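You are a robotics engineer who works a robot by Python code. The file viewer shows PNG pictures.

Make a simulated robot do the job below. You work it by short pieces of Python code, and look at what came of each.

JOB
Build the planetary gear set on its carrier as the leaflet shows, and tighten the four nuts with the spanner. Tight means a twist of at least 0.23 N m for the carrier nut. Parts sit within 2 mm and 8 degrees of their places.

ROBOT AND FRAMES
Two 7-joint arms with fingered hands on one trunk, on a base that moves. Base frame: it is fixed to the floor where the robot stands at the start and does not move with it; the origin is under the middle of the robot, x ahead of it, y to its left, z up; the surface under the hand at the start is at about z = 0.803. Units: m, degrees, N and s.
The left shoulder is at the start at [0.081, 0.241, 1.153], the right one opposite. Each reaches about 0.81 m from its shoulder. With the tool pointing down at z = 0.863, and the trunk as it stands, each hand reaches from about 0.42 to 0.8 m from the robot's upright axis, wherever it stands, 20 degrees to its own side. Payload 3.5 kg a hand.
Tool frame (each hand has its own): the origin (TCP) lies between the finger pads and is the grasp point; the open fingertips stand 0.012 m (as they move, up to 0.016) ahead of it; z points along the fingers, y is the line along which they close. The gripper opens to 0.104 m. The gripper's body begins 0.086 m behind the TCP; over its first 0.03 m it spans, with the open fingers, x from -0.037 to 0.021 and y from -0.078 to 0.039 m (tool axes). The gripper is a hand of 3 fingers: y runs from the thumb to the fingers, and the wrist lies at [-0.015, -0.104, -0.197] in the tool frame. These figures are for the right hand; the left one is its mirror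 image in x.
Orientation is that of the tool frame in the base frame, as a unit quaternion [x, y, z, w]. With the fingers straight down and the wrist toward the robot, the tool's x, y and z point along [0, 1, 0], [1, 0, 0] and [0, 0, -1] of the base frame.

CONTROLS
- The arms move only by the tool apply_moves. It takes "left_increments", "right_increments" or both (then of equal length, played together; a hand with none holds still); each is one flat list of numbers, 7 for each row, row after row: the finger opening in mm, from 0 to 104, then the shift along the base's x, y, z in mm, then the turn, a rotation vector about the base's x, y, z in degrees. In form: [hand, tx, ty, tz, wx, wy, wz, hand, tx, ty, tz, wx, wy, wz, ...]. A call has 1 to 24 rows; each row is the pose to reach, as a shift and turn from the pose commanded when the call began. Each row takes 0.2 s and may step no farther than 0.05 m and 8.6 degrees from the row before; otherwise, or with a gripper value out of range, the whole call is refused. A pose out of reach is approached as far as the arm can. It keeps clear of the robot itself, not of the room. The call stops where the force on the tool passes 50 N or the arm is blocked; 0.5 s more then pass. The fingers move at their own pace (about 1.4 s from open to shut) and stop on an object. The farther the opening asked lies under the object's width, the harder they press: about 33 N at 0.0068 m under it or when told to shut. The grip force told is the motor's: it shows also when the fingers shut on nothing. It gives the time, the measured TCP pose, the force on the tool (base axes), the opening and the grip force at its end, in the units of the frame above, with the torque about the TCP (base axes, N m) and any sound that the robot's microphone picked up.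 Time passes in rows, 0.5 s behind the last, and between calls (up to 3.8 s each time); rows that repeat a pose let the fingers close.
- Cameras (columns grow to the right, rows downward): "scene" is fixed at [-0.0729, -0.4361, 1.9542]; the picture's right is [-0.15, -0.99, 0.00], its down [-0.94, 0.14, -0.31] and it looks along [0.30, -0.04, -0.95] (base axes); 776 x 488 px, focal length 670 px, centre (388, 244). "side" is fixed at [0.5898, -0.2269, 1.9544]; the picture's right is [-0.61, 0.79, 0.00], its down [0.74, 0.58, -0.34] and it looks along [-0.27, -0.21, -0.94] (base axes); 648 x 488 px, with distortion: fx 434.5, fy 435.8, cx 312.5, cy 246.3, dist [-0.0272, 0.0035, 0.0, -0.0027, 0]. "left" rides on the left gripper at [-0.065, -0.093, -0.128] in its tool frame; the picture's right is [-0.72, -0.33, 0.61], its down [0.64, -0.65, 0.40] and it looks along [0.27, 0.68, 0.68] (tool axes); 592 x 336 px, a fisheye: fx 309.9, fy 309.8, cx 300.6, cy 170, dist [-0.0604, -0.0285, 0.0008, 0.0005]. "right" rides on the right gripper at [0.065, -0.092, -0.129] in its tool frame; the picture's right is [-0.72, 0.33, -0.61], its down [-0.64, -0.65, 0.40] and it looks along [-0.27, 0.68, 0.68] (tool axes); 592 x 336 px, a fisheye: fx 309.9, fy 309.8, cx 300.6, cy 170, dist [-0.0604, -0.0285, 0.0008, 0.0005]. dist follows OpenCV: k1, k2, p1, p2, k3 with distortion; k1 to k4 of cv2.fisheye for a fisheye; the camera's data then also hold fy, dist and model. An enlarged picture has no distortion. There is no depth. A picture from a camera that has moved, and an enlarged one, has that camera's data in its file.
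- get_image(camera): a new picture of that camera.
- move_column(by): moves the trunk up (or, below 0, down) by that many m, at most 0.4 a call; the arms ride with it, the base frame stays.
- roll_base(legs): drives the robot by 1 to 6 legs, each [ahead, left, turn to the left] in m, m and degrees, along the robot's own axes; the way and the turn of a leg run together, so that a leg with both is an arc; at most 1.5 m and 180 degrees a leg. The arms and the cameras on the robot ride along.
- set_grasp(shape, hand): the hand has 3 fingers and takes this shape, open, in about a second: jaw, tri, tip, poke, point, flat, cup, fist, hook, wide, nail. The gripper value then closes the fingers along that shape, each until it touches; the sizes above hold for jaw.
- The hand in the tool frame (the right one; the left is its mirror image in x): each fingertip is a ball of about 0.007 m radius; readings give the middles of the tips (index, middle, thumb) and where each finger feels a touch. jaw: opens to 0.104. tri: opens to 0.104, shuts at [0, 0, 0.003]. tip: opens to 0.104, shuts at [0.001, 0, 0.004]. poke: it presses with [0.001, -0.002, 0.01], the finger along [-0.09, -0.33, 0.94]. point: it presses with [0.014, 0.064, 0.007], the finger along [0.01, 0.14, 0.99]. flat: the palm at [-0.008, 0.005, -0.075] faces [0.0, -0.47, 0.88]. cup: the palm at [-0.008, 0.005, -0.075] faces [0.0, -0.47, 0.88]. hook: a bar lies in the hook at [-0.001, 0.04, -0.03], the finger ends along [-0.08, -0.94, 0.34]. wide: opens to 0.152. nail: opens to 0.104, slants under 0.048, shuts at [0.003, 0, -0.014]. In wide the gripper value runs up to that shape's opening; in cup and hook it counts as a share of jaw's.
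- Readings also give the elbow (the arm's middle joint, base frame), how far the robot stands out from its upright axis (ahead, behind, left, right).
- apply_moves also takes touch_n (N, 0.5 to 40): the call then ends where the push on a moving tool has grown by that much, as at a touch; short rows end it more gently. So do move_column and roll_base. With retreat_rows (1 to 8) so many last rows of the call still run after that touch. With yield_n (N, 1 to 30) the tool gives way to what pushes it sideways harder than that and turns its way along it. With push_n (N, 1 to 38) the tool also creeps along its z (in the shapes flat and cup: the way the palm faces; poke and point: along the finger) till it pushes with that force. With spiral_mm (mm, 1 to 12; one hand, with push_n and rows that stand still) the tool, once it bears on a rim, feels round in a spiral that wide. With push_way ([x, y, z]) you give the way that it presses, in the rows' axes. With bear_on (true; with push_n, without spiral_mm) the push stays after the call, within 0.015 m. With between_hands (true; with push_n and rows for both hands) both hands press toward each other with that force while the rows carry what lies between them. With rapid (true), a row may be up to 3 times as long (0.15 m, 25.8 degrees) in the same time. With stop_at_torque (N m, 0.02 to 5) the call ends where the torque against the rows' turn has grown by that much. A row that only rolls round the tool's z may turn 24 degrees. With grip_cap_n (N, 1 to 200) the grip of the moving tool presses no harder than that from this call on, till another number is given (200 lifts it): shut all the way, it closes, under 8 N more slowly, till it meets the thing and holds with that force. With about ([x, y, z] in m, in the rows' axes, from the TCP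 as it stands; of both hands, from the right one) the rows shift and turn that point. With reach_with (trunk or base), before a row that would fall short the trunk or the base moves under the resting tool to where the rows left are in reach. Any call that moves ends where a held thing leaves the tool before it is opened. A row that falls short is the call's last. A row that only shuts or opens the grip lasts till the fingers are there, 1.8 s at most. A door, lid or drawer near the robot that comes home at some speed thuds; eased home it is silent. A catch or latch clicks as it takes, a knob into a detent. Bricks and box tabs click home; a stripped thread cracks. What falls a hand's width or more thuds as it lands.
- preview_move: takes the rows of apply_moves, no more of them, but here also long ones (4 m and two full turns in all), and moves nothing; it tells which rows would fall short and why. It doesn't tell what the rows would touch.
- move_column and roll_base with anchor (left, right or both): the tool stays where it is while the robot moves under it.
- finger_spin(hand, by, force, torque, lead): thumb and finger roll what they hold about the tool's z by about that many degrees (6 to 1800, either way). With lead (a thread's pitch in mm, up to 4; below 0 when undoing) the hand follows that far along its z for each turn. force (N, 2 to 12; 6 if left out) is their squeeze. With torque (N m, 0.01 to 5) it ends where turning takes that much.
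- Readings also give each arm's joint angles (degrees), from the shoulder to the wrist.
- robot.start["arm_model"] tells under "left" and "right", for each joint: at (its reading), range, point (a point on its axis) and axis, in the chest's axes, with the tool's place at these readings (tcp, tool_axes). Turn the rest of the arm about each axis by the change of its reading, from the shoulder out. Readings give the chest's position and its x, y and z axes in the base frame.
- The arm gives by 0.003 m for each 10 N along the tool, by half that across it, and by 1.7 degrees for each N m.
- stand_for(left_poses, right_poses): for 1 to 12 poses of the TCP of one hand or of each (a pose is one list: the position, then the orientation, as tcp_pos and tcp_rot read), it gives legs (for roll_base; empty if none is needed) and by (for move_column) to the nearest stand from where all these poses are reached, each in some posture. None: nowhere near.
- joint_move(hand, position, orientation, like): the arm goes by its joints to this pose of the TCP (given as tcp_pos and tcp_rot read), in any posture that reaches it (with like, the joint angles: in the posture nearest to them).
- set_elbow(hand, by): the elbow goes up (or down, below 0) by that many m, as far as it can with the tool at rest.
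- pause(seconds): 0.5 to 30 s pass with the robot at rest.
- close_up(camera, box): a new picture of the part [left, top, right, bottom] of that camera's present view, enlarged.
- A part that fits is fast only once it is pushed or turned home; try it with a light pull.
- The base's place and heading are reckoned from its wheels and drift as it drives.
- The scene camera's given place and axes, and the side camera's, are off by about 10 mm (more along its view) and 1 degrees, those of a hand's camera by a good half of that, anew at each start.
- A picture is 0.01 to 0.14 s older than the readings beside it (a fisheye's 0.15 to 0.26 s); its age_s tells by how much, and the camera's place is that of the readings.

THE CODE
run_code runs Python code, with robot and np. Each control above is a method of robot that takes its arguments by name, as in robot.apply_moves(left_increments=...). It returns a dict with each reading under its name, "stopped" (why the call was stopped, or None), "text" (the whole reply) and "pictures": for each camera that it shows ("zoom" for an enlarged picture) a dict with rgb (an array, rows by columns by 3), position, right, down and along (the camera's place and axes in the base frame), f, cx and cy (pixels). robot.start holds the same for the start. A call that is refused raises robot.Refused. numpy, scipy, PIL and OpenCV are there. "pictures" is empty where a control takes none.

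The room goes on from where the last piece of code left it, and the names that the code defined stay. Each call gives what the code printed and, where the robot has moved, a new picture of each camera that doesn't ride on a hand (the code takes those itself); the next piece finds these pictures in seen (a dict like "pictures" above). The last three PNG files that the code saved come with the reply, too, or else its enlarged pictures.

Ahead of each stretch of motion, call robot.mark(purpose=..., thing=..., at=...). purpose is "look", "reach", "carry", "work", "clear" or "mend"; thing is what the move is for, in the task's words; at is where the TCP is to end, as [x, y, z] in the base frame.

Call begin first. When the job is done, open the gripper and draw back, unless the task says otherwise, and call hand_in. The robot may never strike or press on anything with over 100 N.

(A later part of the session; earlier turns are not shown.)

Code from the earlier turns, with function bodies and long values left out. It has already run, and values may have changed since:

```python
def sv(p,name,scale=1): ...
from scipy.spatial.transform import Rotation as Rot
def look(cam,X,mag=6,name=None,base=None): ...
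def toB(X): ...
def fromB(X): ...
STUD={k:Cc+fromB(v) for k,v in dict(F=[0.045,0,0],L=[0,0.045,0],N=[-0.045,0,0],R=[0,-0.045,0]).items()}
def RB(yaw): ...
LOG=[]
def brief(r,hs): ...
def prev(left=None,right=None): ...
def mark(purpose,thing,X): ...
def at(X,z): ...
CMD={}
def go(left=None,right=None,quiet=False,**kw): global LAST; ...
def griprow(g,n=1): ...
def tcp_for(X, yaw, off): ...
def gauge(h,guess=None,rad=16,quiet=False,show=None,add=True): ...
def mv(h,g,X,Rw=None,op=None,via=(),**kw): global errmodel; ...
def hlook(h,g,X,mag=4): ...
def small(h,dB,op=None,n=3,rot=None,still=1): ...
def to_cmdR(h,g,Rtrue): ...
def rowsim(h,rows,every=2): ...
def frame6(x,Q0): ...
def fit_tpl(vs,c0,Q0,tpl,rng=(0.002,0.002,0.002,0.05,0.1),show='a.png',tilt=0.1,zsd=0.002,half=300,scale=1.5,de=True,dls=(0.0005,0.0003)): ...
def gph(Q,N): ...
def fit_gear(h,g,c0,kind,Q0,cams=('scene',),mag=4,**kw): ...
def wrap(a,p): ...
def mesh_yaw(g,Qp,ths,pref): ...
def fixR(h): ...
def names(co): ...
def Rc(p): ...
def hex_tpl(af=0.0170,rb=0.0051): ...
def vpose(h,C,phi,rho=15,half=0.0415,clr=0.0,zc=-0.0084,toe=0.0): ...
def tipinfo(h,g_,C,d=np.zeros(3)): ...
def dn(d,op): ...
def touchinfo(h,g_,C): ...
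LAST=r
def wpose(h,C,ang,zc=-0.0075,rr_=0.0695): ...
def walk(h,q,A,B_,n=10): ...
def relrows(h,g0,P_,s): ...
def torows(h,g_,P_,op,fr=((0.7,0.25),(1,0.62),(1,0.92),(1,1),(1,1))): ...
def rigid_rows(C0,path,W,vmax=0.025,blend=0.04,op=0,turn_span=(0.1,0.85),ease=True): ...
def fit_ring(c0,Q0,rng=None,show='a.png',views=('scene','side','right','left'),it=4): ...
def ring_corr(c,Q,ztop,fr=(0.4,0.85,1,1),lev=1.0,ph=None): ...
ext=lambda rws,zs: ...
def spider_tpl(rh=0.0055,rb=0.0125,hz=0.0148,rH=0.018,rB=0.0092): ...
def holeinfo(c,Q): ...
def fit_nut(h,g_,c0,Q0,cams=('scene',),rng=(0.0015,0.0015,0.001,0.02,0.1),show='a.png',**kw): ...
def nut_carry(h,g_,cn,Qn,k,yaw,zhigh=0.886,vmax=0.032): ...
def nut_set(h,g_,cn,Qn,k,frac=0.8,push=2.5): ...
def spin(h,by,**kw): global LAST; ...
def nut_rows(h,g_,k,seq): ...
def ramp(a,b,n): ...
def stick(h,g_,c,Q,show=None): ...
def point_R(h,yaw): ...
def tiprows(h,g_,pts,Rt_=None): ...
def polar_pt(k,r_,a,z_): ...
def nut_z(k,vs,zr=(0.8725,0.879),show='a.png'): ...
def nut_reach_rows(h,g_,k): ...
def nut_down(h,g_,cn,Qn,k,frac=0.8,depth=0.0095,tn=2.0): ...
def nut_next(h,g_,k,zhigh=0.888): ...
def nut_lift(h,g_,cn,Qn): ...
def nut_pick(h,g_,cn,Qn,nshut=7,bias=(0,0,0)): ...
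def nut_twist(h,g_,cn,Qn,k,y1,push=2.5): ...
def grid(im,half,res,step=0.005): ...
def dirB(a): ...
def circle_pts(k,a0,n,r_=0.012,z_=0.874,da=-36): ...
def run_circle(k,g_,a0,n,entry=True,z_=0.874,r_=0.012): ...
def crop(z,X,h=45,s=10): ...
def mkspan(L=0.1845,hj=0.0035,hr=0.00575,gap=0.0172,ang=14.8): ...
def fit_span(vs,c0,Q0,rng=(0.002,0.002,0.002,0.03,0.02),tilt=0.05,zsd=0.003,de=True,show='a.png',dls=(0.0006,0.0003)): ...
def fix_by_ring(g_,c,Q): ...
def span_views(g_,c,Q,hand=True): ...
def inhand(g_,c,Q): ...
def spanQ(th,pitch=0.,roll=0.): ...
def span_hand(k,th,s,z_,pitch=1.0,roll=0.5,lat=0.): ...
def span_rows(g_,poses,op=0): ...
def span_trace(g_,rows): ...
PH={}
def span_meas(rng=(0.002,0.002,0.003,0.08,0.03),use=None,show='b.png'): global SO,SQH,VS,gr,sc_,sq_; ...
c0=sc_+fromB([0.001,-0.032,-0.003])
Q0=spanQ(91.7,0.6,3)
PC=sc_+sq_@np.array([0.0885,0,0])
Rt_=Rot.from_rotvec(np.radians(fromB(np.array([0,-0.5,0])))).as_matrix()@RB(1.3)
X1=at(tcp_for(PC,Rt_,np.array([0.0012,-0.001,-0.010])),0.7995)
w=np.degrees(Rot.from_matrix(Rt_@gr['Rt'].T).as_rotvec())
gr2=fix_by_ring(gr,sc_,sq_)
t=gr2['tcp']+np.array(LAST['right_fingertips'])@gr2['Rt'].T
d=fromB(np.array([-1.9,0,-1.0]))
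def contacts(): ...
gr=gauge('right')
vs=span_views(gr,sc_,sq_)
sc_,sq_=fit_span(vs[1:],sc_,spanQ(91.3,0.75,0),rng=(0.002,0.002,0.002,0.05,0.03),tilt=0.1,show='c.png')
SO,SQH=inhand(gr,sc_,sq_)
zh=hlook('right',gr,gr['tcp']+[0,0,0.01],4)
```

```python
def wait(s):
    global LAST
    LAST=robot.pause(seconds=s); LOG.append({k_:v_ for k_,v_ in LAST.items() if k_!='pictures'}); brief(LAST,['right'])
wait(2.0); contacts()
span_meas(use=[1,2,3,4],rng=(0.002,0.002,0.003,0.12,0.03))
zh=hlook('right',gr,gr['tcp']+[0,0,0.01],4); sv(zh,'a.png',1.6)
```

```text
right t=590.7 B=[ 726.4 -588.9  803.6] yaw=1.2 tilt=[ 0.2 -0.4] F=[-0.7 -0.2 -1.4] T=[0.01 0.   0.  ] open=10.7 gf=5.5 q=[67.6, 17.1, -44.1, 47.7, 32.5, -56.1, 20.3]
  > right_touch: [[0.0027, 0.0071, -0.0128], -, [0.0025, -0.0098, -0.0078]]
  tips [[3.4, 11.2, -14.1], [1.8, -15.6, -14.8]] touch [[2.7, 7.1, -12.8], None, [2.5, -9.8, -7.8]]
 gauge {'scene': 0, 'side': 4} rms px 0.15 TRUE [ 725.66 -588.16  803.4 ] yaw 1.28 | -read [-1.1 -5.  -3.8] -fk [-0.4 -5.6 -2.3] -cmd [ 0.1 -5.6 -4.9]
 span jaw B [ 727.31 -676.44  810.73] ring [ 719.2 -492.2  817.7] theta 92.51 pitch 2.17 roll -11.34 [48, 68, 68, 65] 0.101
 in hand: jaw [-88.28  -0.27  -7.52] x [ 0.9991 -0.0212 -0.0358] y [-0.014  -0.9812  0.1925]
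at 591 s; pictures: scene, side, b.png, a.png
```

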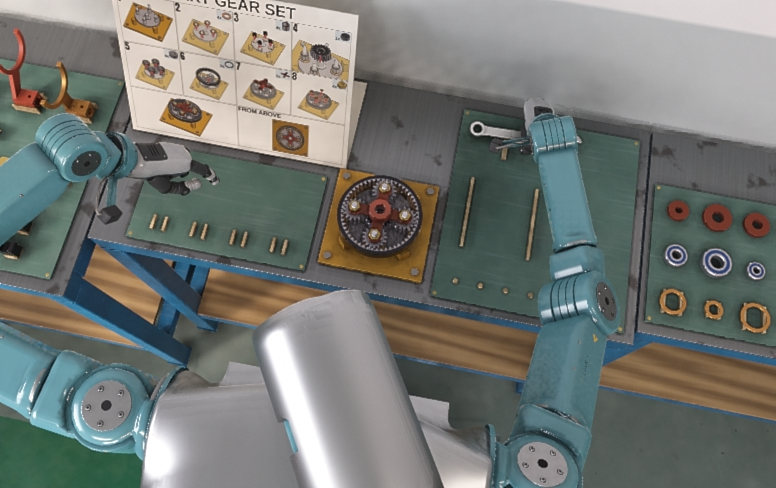

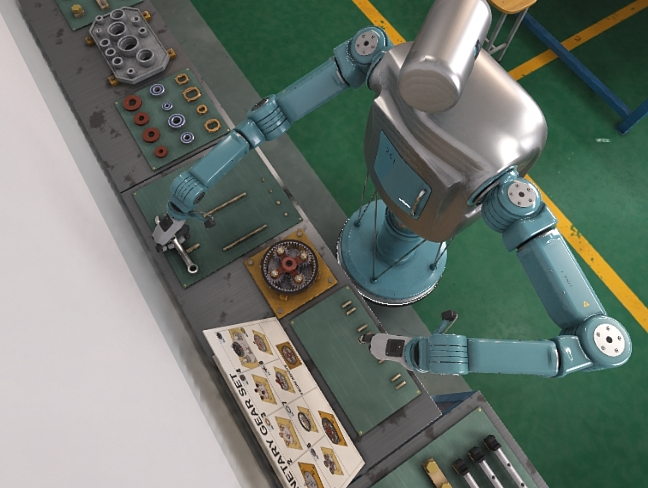

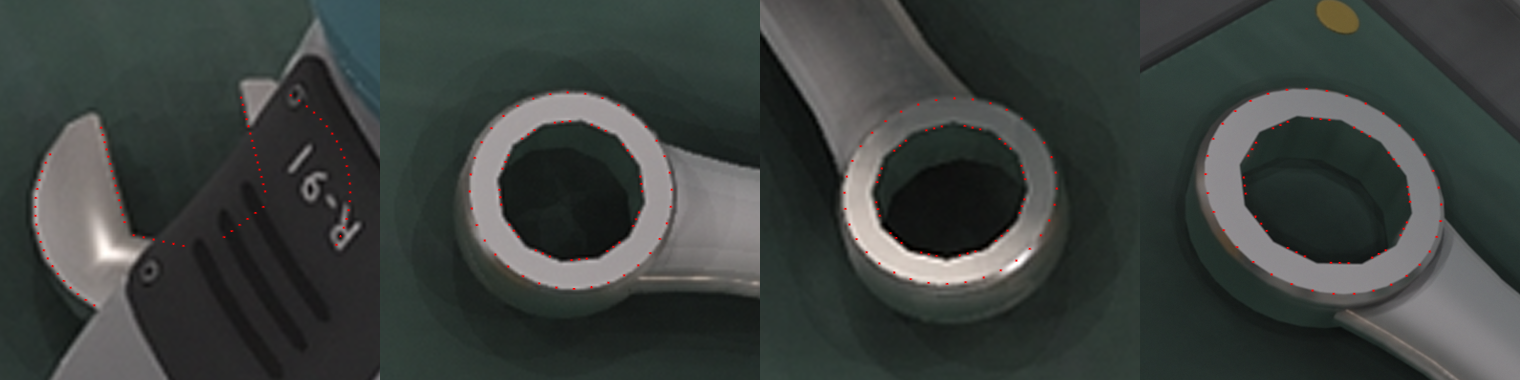

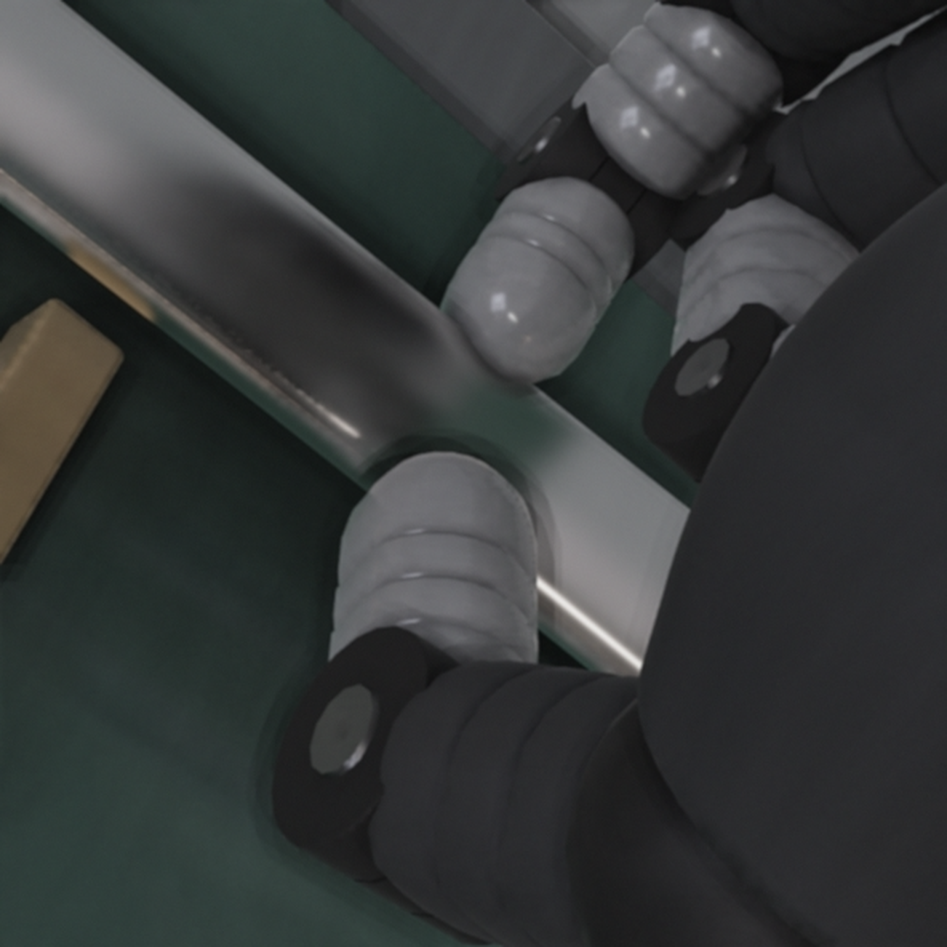

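```python
dz=799.0-gr['tcp'][2]*1e3; d=fromB(np.array([-0.3,-1.0,dz])); print(dz)
mark('mend','spanner',gr['tcp']+d/1e3)
go(right=[[0,*(d*0.5),0,0,0],[22,*d,0,0,0],[22,*d,0,0,0]])
gr=gauge('right'); vs=span_views(gr,sc_-[0,0,0.006],spanQ(92,0.7,0))
sc_,sq_=fit_span(vs[1:4],at(sc_,0.8068),spanQ(92,0.7,0),rng=(0.003,0.003,0.002,0.02,0.03),tilt=0.01,show='c.png')
gr2=fix_by_ring(gr,sc_,sq_); _=inhand(gr2,sc_,sq_)
print('CoM in tool',np.round(gr2['Rt'].T@(sc_+sq_@[0.0885,0,0]-gr2['tcp'])*1e3,1)); contacts() if LAST.get('right_touch') else print(LAST['right_fingertips'])
```

```text
-4.396883047366032
  read-cmd [1.3 0.9 0.2]
right t=591.8 B=[ 726.1 -588.5  800.5] yaw=1.2 tilt=[ 0.2 -0.4] F=[-0.3  0.3  0.9] T=[-0.02 -0.01  0.  ] open=21.0 gf=0.0 q=[67.5, 16.8, -44.1, 46.8, 32.4, -55.4, 20.1]
  > right joints allow a turn about the tool's z of: [50.0, -30.0]
 gauge {'scene': 0, 'side': 3} rms px 0.11 TRUE [ 725.78 -588.24  799.5 ] yaw 1.25 | -read [-0.7 -5.5 -4.6] -fk [-0.4 -5.2 -2.1] -cmd [ 0.6 -4.6 -4.4]
 span jaw B [ 728.03 -676.77  806.85] ring [ 719.8 -492.5  809.1] theta 92.57 pitch 0.69 roll -1.03 [47, 69, 69] 0.085
 span jaw B [ 728.52 -676.59  807.24] ring [ 719.5 -492.3  809.4] theta 92.82 pitch 0.68 roll -0.96 [72] 0.081
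shift [ 0.04 -0.13 -0.15] res [-0.05  0.09 -0.04]
[ 725.82 -588.36  799.35]
 in hand: jaw [-88.42   0.31  -7.65] x [ 0.9997 -0.0229 -0.0105] y [-0.0228 -0.9997  0.0126]
CoM in tool [ 0.  -1.7 -8.6]
[[0.0017, 0.0168, -0.0141], [-0.0093, -0.0038, -0.0533], [0.0021, -0.019, -0.0152]]
at 592 s; pictures: scene, side, c.png, b.png
```

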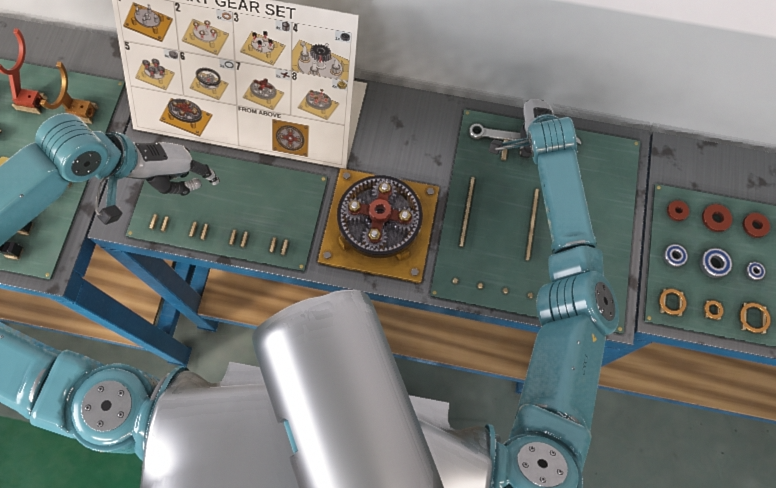

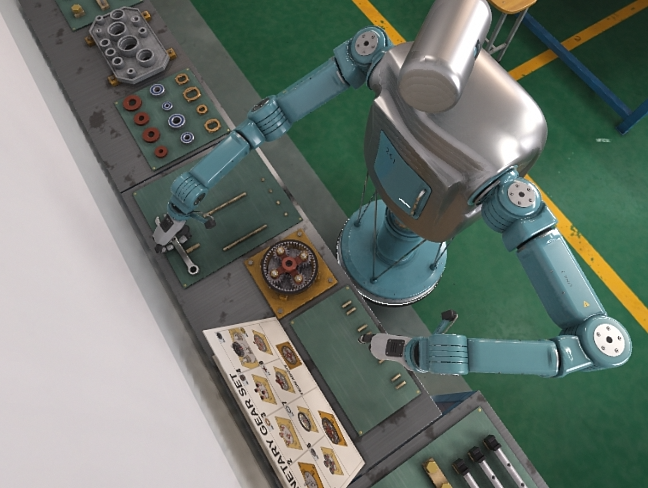

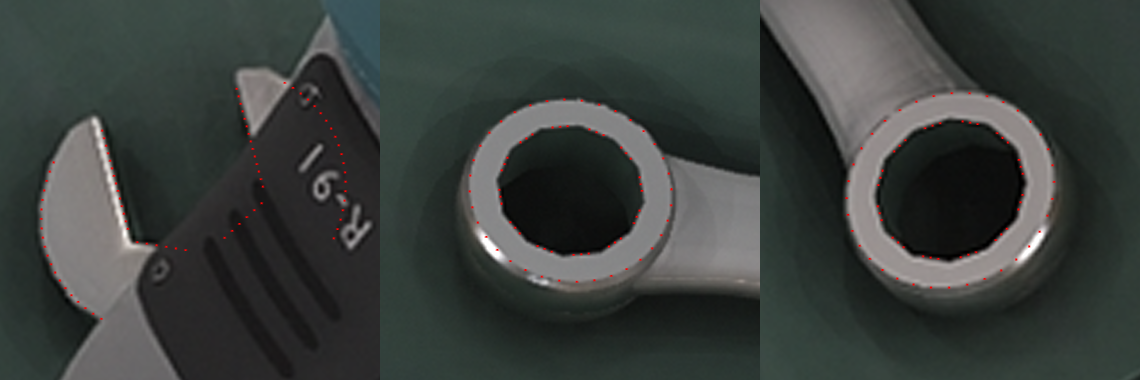

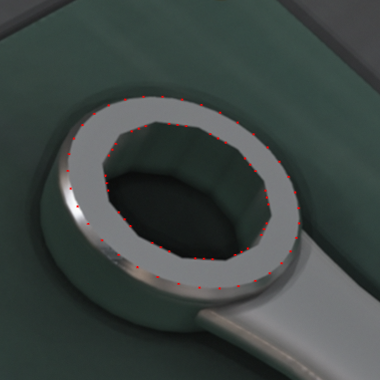

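```python
d=fromB(np.array([-0.6,-1.7,-0.9])); w=fromB(np.array([0,-1.3,1.0]))
go(right=[[21,*d,*w]]+[[0,*d,*w]]*6,grip_cap_n=10); contacts()
span_meas(use=[1,2,3,4],show=None)
go(right=[[0,0,0,z_,0,0,0] for z_ in (3,8,12,13)]); contacts()
span_meas(use=[1,2,3,4],rng=(0.002,0.002,0.003,0.12,0.03))
zh=hlook('right',gr,gr['tcp']+[0,0,0.01],4); sv(zh,'a.png',1.6)
```

```text
read-cmd [ 0.7  1.2 -0.5]
right t=593.9 B=[ 724.9 -589.9  798.9] yaw=2.4 tilt=[ 0.1 -2. ] F=[-0.2 -0.6  2.8] T=[0.01 0.   0.  ] open=13.0 gf=10.1 q=[66.0, 18.2, -43.9, 49.6, 32.2, -54.1, 19.9]
  > right_touch: [[0.0004, 0.0077, -0.0081], -, [0.0005, -0.0106, -0.0085]]
  > right joints allow a turn about the tool's z of: [50.0, -30.0]
  tips [[4.1, 13.5, -12.8], [3.1, -14.9, -15.1]] touch [[0.4, 7.7, -8.1], None, [0.5, -10.6, -8.5]]
 gauge {'scene': 0, 'side': 4} rms px 0.08 TRUE [ 724.77 -590.29  799.12] yaw 2.33 | -read [-0.5 -6.2 -3.4] -fk [-1.2 -5.3 -2.5] -cmd [ 0.2 -5.  -3.8]
 span jaw B [ 727.53 -676.28  807.28] ring [ 718.5 -492.   809.5] theta 92.79 pitch 0.70 roll -1.29 [47, 66, 70, 55] 0.098
 in hand: jaw [-86.03  -0.47  -8.2 ] x [ 0.9999 -0.0077 -0.0122] y [-0.0078 -0.9999 -0.01  ]
  read-cmd [ 1.7  0.5 -1. ]
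right t=595.0 B=[ 725.9 -590.6  811.4] yaw=2.4 tilt=[ 0.1 -2. ] F=[ 0.7  0.1 -0.2] T=[ 0.   -0.04  0.  ] open=12.1 gf=10.0 q=[66.5, 18.8, -43.6, 51.6, 32.4, -56.2, 20.2]
  > right_touch: [[0.0012, 0.0078, -0.0076], -, [0.0011, -0.01, -0.0078]]
  > right joints allow a turn about the tool's z of: [50.0, -30.0]
  tips [[4.1, 13.5, -12.8], [3.1, -14.9, -15.1]] touch [[1.2, 7.8, -7.6], None, [1.1, -10.0, -7.8]]
 gauge {'scene': 0, 'side': 4} rms px 0.06 TRUE [ 725.04 -589.9   811.69] yaw 2.36 | -read [-1.2 -5.1 -3.3] -fk [-1.  -5.7 -2. ] -cmd [ 0.4 -4.6 -4.3]
 span jaw B [ 725.32 -675.96  821.53] ring [ 721.1 -491.5  819.6] theta 91.31 pitch -0.59 roll -2.60 [47, 68, 67, 59] 0.123
 in hand: jaw [-85.99  -2.94 -10.  ] x [0.9998 0.018  0.0116] y [ 0.0178 -0.9998  0.0133]
at 595 s; pictures: scene, side, b.png, a.png
```

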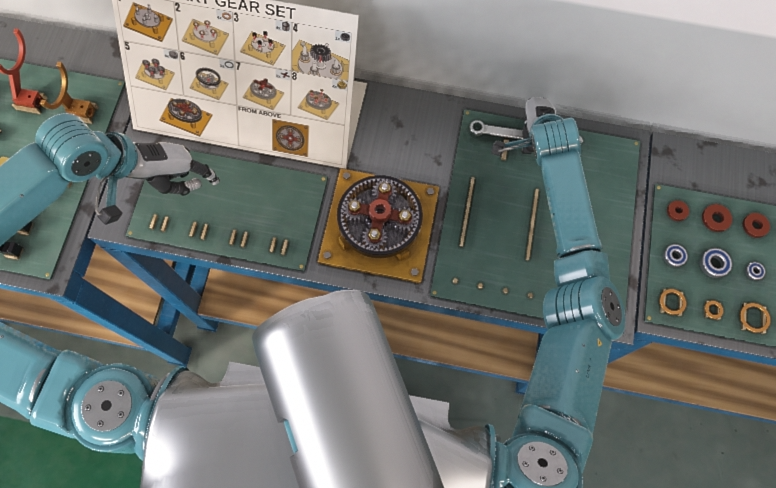

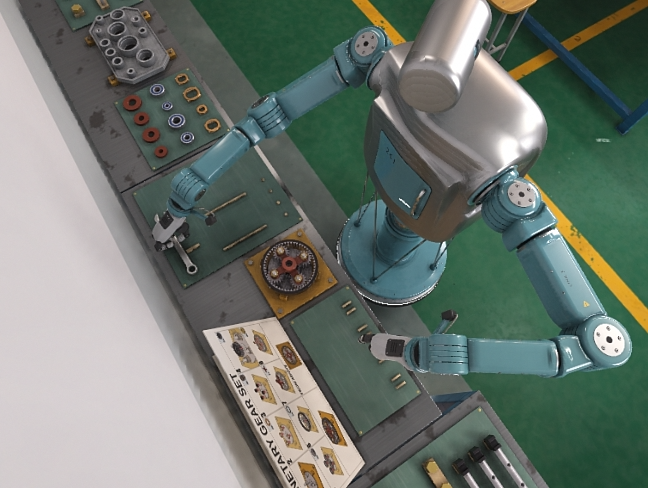

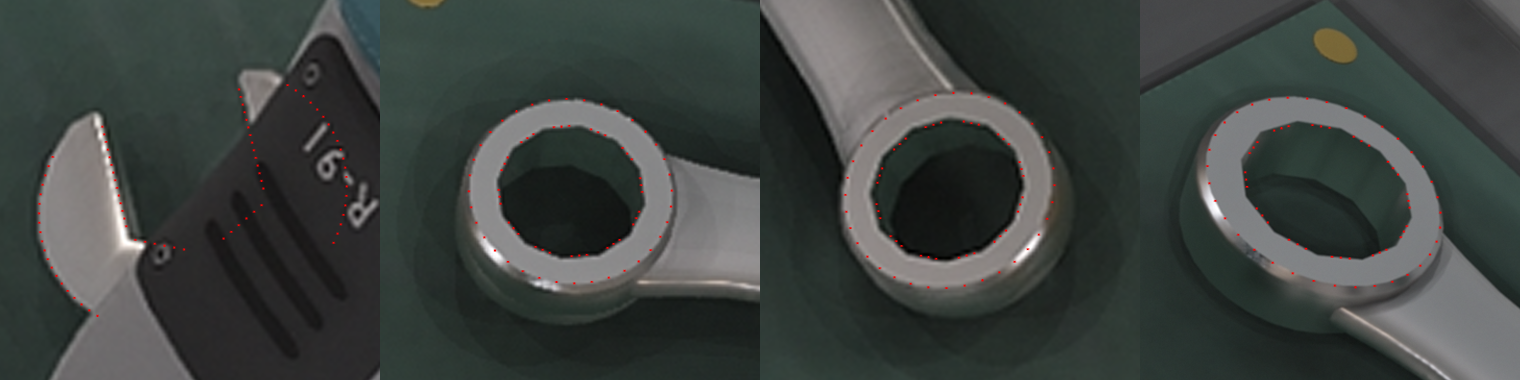

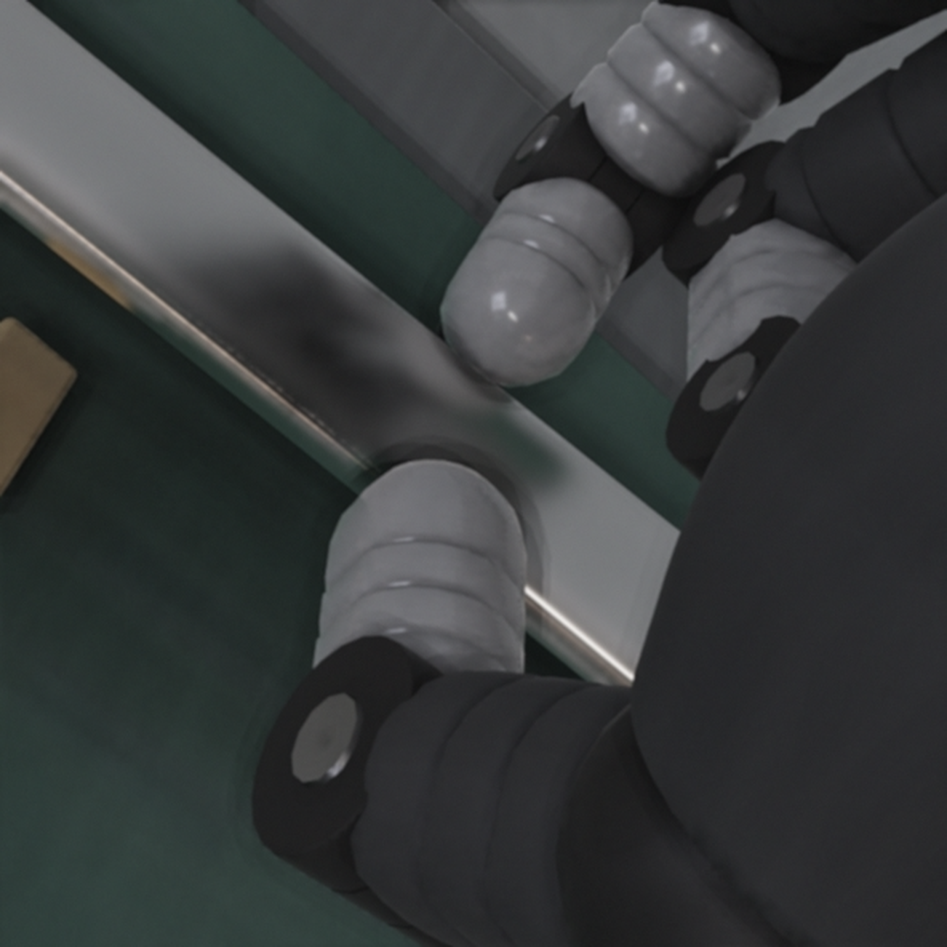

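```python
wait(3.0); contacts()
span_meas(use=[1,2,3,4],rng=(0.002,0.002,0.003,0.12,0.03))
zh=hlook('right',gr,gr['tcp']+[0,0,0.01],4); sv(zh,'a.png',1.6)
```

```text
right t=598.0 B=[ 726.  -590.4  811.2] yaw=2.4 tilt=[ 0.1 -1.9] F=[-0.3 -0.  -1.1] T=[-0.02  0.02 -0.03] open=12.1 gf=10.1 q=[66.5, 18.8, -43.6, 51.5, 32.4, -56.2, 20.2]
  > right_touch: [[0.0001, 0.0079, -0.0075], -, [0.0011, -0.0103, -0.0084]]
  tips [[4.1, 13.5, -12.8], [3.1, -14.9, -15.1]] touch [[0.1, 7.9, -7.5], None, [1.1, -10.3, -8.4]]
 gauge {'scene': 0, 'side': 4} rms px 0.07 TRUE [ 725.23 -590.1   810.89] yaw 2.33 | -read [-1.1 -5.5 -3.9] -fk [-0.6 -5.4 -2.3] -cmd [ 0.6 -4.8 -5.1]
 span jaw B [ 725.68 -676.15  820.88] ring [ 721.7 -491.7  818.8] theta 91.22 pitch -0.63 roll -3.10 [48, 65, 70, 51] 0.128
 in hand: jaw [-85.99  -2.74 -10.17] x [0.9997 0.019  0.0127] y [ 0.0187 -0.9996  0.0231]
at 598 s; pictures: scene, side, b.png, a.png
```

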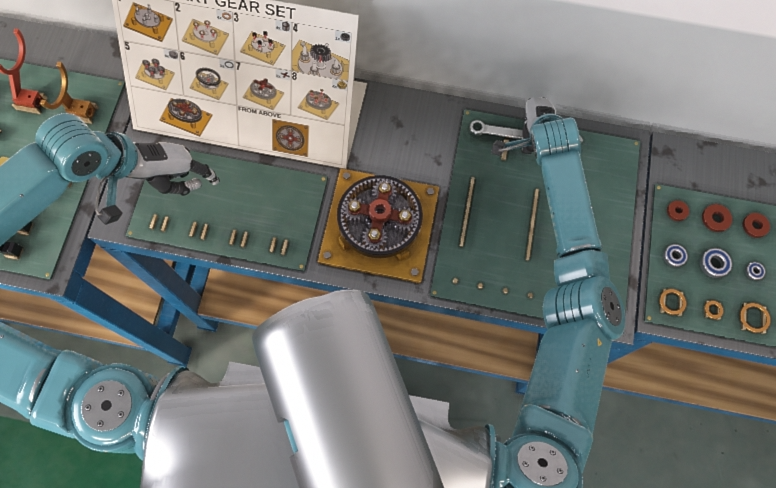

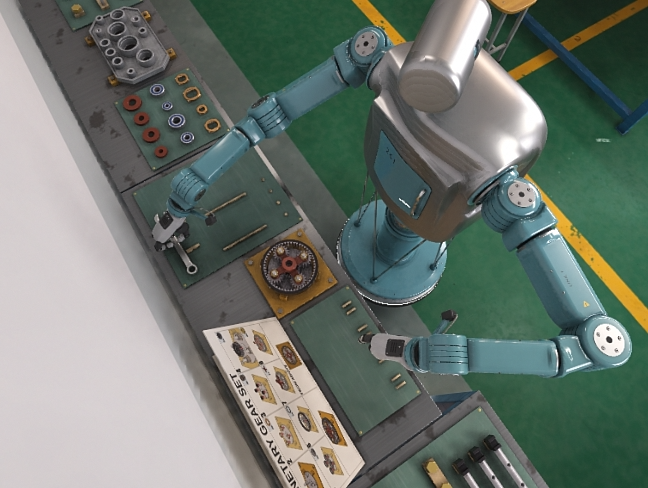

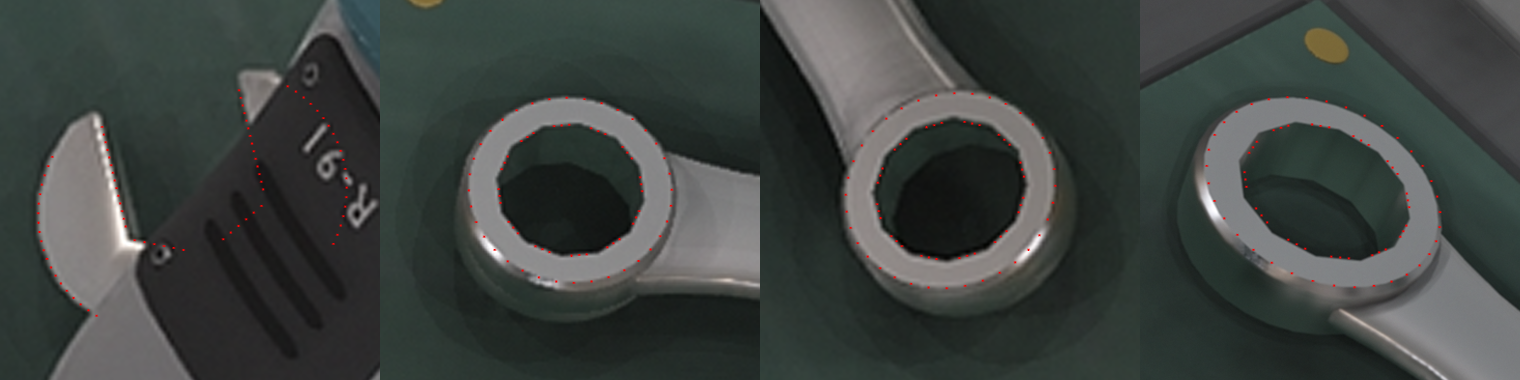

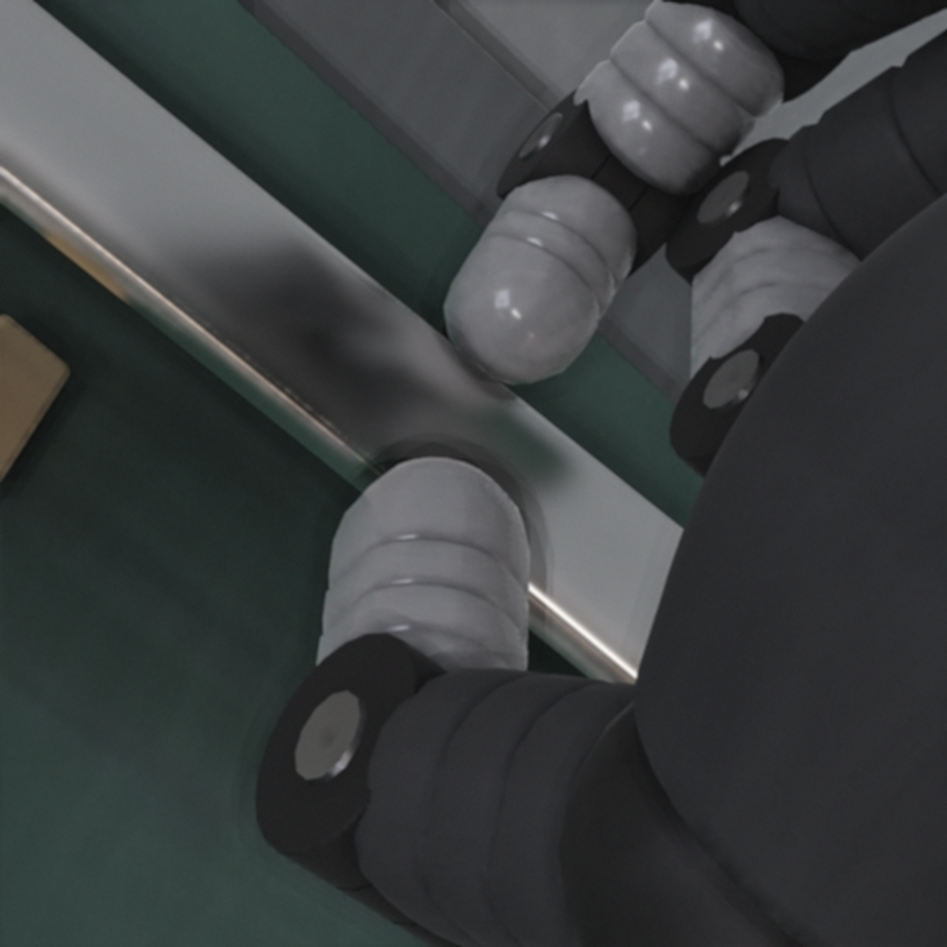

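```python
JO=194.8
def span_hand(k,th,s,z_,pitch=0.5,roll=0.0,lat=0.):
    # the pitch is taken about the normal of the jaw's flats
    nrm=dirB(th-JO+90); Q=Rot.from_rotvec(np.radians(pitch)*nrm).as_matrix()@spanQ(th,0,roll)
    a_=Rot.from_rotvec(np.radians(pitch)*nrm).apply(dirB(th-JO))
    c=at(STUD[k],z_)-s*a_+lat*nrm; Rt_=Q@SQH.T
    return c-Rt_@SO,Rt_
print(np.degrees((span_hand('R',232,0,0.87,pitch=5)[1]@SQH)[2,0]))
def theta_for(k,near): 
    t_=PH[k]+44.8; return t_+60*round((near-t_)/60)
thR=theta_for('R',230); print(thR)
X1,R1=span_hand('R',thR,0.024,0.886,roll=-1); Rcm=to_cmdR('right',gr,R1)
Rmid=Rot.from_rotvec(Rot.from_matrix(Rcm@CMD['right'][1].T).as_rotvec()*0.1).as_matrix()@CMD['right'][1]
rows=mv('right',gr,X1,Rcm,0,via=[(at(gr['tcp']*0.8+X1*0.2,0.86),Rmid,0,0.05),(at(X1,0.893),Rcm,0,0.025)],vmax=0.025)
rows=np.vstack([rows,rows[-1:]]); span_trace(gr,rows); rowsim('right',rows,3); print(len(rows)); prev(right=rows[:24])
```

```text
4.8279836279225465
232.044733180355
  tcp [ 717. -587.  817.] jaw [ 720. -673.  827.] ring [ 710. -489.  825.]
  tcp [ 701. -581.  830.] jaw [ 710. -666.  841.] ring [ 688. -483.  838.]
  tcp [ 683. -574.  844.] jaw [ 699. -658.  854.] ring [ 662. -477.  852.]
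  tcp [ 663. -566.  855.] jaw [ 689. -648.  865.] ring [ 630. -473.  862.]
  tcp [ 644. -559.  861.] jaw [ 682. -636.  871.] ring [ 599. -472.  868.]
  tcp [ 628. -553.  865.] jaw [ 676. -624.  875.] ring [ 571. -472.  872.]
  tcp [ 613. -547.  867.] jaw [ 670. -611.  878.] ring [ 545. -475.  875.]
  tcp [ 598. -541.  869.] jaw [ 663. -597.  880.] ring [ 521. -479.  877.]
  tcp [ 583. -536.  871.] jaw [ 655. -582.  882.] ring [ 498. -485.  879.]
  tcp [ 567. -530.  873.] jaw [ 646. -566.  884.] ring [ 477. -491.  881.]
  tcp [ 552. -524.  875.] jaw [ 635. -549.  886.] ring [ 457. -498.  883.]
  tcp [ 537. -518.  877.] jaw [ 622. -532.  887.] ring [ 440. -506.  885.]
  tcp [ 522. -513.  879.] jaw [ 608. -514.  889.] ring [ 424. -513.  888.]
  tcp [ 507. -507.  882.] jaw [ 592. -497.  891.] ring [ 410. -521.  890.]
  tcp [ 492. -501.  884.] jaw [ 575. -480.  893.] ring [ 397. -529.  892.]
  tcp [ 477. -496.  886.] jaw [ 556. -463.  895.] ring [ 387. -536.  895.]
  tcp [ 462. -490.  888.] jaw [ 536. -446.  897.] ring [ 378. -542.  897.]
  tcp [ 447. -484.  890.] jaw [ 514. -431.  899.] ring [ 371. -547.  899.]
  tcp [ 431. -479.  891.] jaw [ 491. -416.  899.] ring [ 365. -551.  901.]
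  tcp [ 422. -475.  887.] jaw [ 476. -408.  895.] ring [ 362. -553.  897.]
  tcp [ 422. -475.  880.] jaw [ 476. -408.  888.] ring [ 362. -553.  890.]
  tcp [ 422. -475.  878.] jaw [ 476. -408.  886.] ring [ 362. -553.  888.]
  tcp [ 422. -475.  878.] jaw [ 476. -408.  886.] ring [ 362. -553.  888.]
   [ 65  21 -43  57  34 -59  20] [ 0.34 -0.69  1.01] 0.0
   [ 61  30 -42  78  44 -67  11] [ 0.32 -0.73  1.  ] 0.0
   [ 60  35 -42  86  62 -69 -11] [ 0.3  -0.75  1.  ] 0.0
   [ 60  36 -43  88  77 -75 -32] [ 0.3  -0.76  1.01] 0.0
   [ 62  35 -45  88  87 -85 -50] [ 0.31 -0.75  1.01] 0.0
   [ 64  32 -48  90  94 -95 -64] [ 0.32 -0.74  1.01] 0.0
   [  66   28  -52   93   98 -105  -75] [ 0.33 -0.72  1.01] 0.0
   [  65   27  -54   93   97 -106  -79] [ 0.33 -0.71  1.01] 0.0
   [  65   27  -54   93   97 -106  -79] [ 0.33 -0.71  1.01] 0.0
23
23 rows: every row is in reach
right fingertips at the last pose, as now bent (base frame): [[0.228, -0.576, 0.895], [0.248, -0.581, 0.94], [0.244, -0.598, 0.897]]
at 598 s; pictures: scene, side
```

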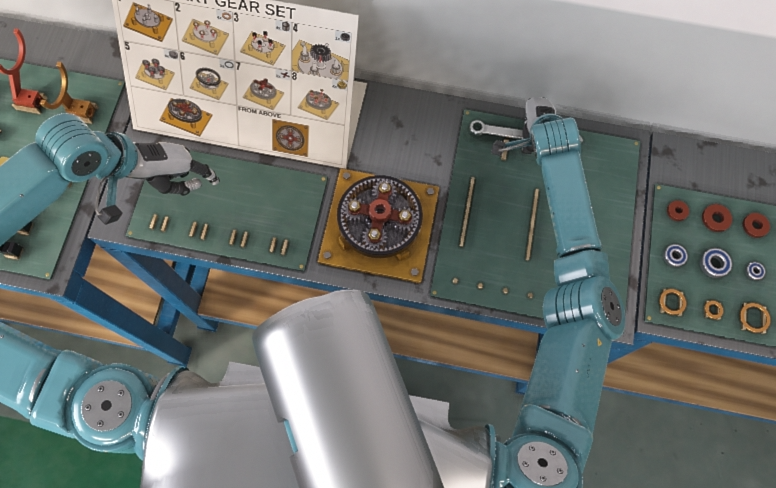

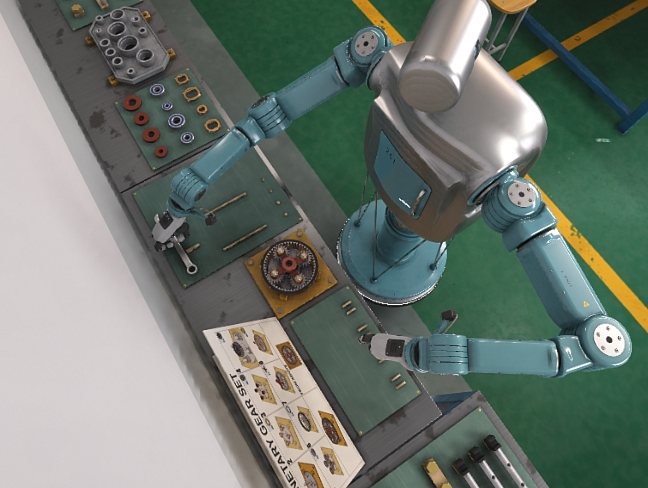

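```python
mark('carry','spanner',X1); go(right=rows); contacts()
span_meas(rng=(0.002,0.002,0.003,0.06,0.05))
```

```text
read-cmd [ 1.   0.2 -2.8]
right t=602.9 B=[ 424.6 -474.8  876.5] yaw=143.0 tilt=[-1.1  0.5] F=[ 0.6 -0.2 -0.7] T=[0. 0. 0.] open=12.0 gf=10.3 q=[68.7, 29.1, -59.7, 92.6, 100.7, -101.3, -80.3]
  > right_touch: [[0.0, 0.0078, -0.0086], -, [-0.0001, -0.0099, -0.0075]]
  > right joints allow a turn about the tool's z of: [150.0, -110.0]
  tips [[4.1, 13.5, -12.8], [3.6, -15.2, -14.7]] touch [[0.0, 7.8, -8.6], None, [-0.1, -9.9, -7.5]]
 gauge {'scene': 4, 'side': 4} rms px 0.14 TRUE [ 424.46 -474.94  877.24] yaw 143.03 | -read [ 2.5 -5.1 -3.1] -fk [ 2.8 -4.7 -2.6] -cmd [ 3.5 -4.9 -5.9]
 span jaw B [ 481.32 -410.14  889.05] ring [ 362.1 -550.8  882.6] theta 229.72 pitch -1.99 roll 2.63 [68, 77, 68, 70, 32] 0.097
 in hand: jaw [-85.69  -6.51 -13.58] x [0.9968 0.0579 0.0554] y [ 0.0601 -0.9974 -0.0399]
at 603 s; pictures: scene, side, b.png
```

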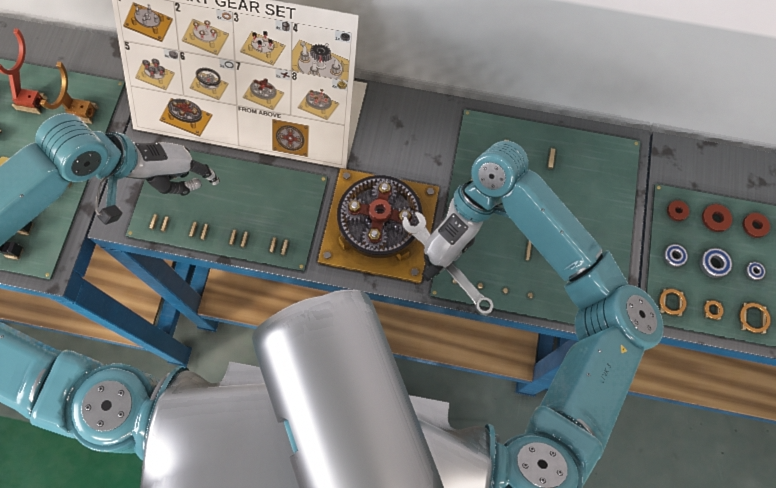

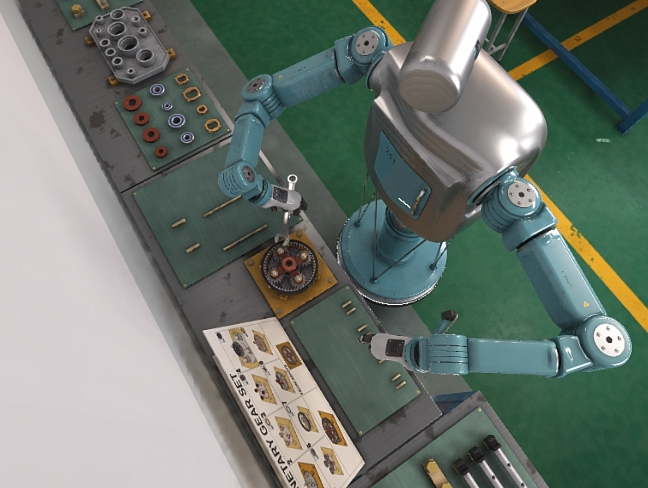

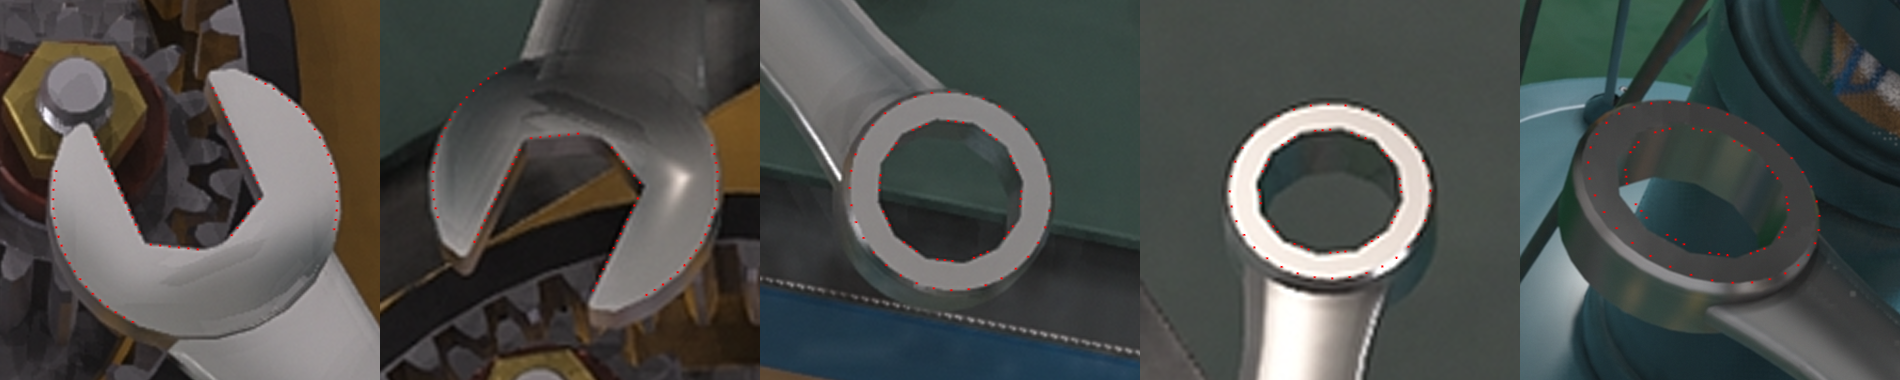

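```python
def jaw_err(k):
    ex=toB(sq_[:,0]); th=np.degrees(np.arctan2(ex[1],ex[0]))%360; e=sc_-STUD[k]
    s=-e@dirB(th-JO); lat=e@dirB(th-JO+90)
    print(f'  jaw vs {k}: theta {th:.2f} short {s*1e3:.2f} lat {lat*1e3:.2f} z {sc_[2]*1e3:.2f}'); return th,s,lat
def blend_rows(target,fr_xy,fr_z):
    rw=span_rows(gr,[target])[0]
    return np.array([[0,rw[1]*a,rw[2]*a,rw[3]*b,*(rw[4:]*a)] for a,b in zip(fr_xy,fr_z)])
jaw_err('R')
T_=span_hand('R',thR,0.024,0.8705,pitch=0.5,roll=0.5); rows=blend_rows(T_,(0.5,0.9,1,1,1),(0.15,0.5,0.85,1,1)); print(np.round(rows[-1],1))
mark('carry','spanner',T_[0]); go(right=rows); span_meas(rng=(0.002,0.002,0.002,0.04,0.03),use=[0,1,2,3]); jaw_err('R')
```

```text
jaw vs R: theta 229.72 short 23.59 lat -5.38 z 889.05
[  0.   -0.3   1.1 -14.5   0.7   3.3   2.4]
  read-cmd [ 1.   1.3 -2.5]
right t=604.2 B=[ 424.  -472.7  862.6] yaw=145.5 tilt=[-1.7  3.6] F=[ 0.4  0.4 -1.9] T=[-0.    0.01  0.01] open=12.0 gf=9.6 q=[68.4, 26.6, -61.1, 87.4, 101.2, -103.5, -83.8]
  > right_touch: [[-0.0003, 0.0079, -0.0079], -, [0.0001, -0.0094, -0.0069]]
  > right joints allow a turn about the tool's z of: [220.0, -110.0]
 gauge {'scene': 4, 'side': 4} rms px 0.12 TRUE [ 423.52 -473.15  863.33] yaw 145.44 | -read [ 2.1 -5.3 -2.8] -fk [ 2.7 -4.4 -2.7] -cmd [ 3.2 -4.  -5.2]
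 span jaw B [ 478.26 -406.03  871.81] ring [ 364.9 -551.6  872.6] theta 232.10 pitch 0.25 roll 1.40 [77, 78, 66, 70] 0.103
 in hand: jaw [-85.62  -6.7  -14.02] x [0.9965 0.0583 0.0592] y [ 0.0616 -0.9965 -0.0563]
  jaw vs R: theta 232.10 short 23.73 lat 0.73 z 871.81
at 604 s; pictures: scene, side, b.png
```

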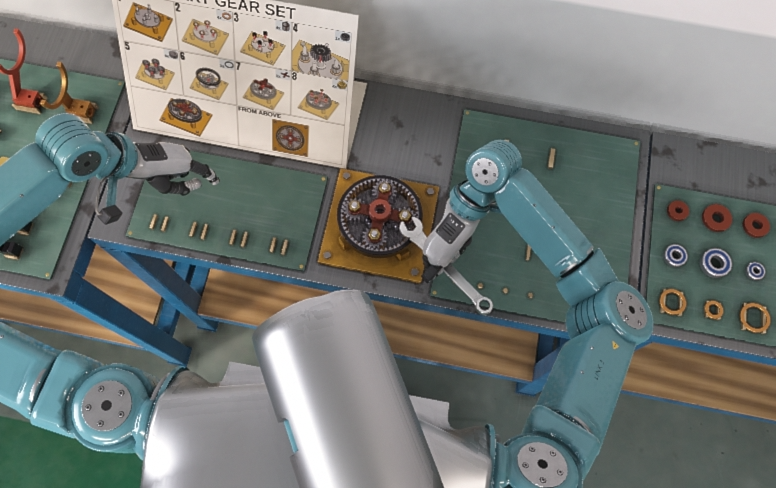

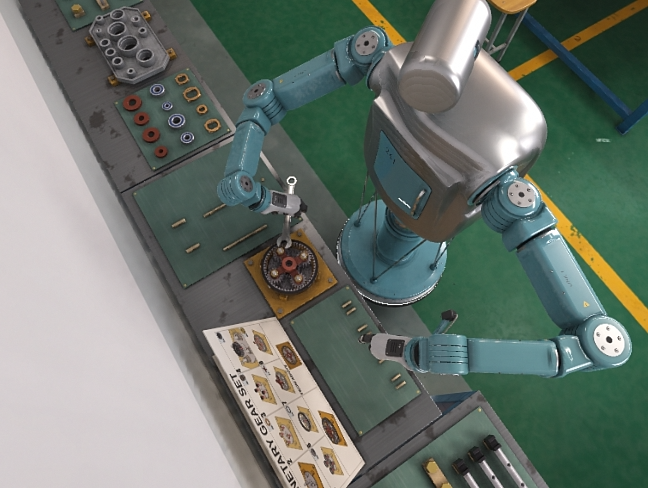

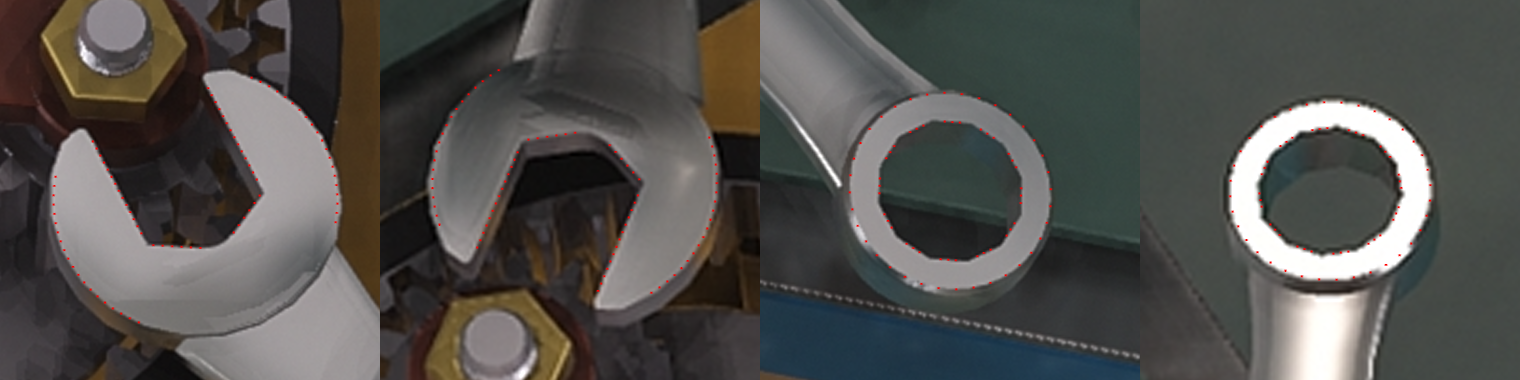

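```python
def slide_in(k,th,z_=0.8702,pitch=0.5,s1=0.0012,roll=0.8,tn=2.0):
    _,s0,lat0=jaw_err(k)
    poses=[span_hand(k,th,s_,z_,pitch,roll) for s_ in np.linspace(s0,s1,7)[1:]]
    rows=span_rows(gr,poses); rows=np.vstack([rows,rows[-1:]]); mark('work','spanner',poses[-1][0])
    go(right=rows,touch_n=tn); contacts()
    span_meas(rng=(0.003,0.003,0.002,0.04,0.04),use=[0,1,2,3]); return jaw_err(k)
slide_in('R',thR)
```

```text
jaw vs R: theta 232.10 short 23.73 lat 0.73 z 871.81
  (resync)
  read-cmd [-14.6 -11.4  -2.7]
right t=605.3 B=[ 426.5 -472.2  861.4] yaw=145.5 tilt=[-1.3  4.2] F=[-0.7 -0.1 -0.5] T=[-0.02 -0.02  0.01] open=12.0 gf=10.4 q=[68.4, 26.1, -60.9, 85.7, 101.4, -103.8, -84.8]
  > right_touch: [[0.0, 0.0071, -0.0075], -, [-0.0007, -0.0095, -0.007]]
  > right joints allow a turn about the tool's z of: [220.0, -100.0]
  > stopped in row 3 (right hand): the force on the tool changed by as much as was asked; the commanded pose now lies on the row's line, as far along as the tool got
  STOPPED stopped in row 3 (right hand): the force on the tool changed by as much as was asked; the commanded pose now lies on the row's line, as far along as the tool got
  tips [[2.8, 12.4, -13.0], [2.5, -15.5, -14.9]] touch [[0.0, 7.1, -7.5], None, [-0.7, -9.5, -7.0]]
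 gauge {'scene': 4, 'side': 4} rms px 0.13 TRUE [ 426.35 -472.62  861.93] yaw 145.44 | -read [ 2.4 -5.3 -2.8] -fk [ 2.3 -4.2 -2.7] -cmd [ 2.4 -4.8 -2.8]
 span jaw B [ 478.61 -402.95  870.92] ring [ 371.3 -553.   870.1] theta 234.42 pitch -0.25 roll 0.83 [76, 79, 66, 72] 0.102
 in hand: jaw [-86.29  -3.09 -14.44] x [0.9977 0.0175 0.0661] y [ 0.0216 -0.9979 -0.0608]
  jaw vs R: theta 234.42 short 21.45 lat 3.84 z 870.92
at 605 s; pictures: scene, side, b.png
```

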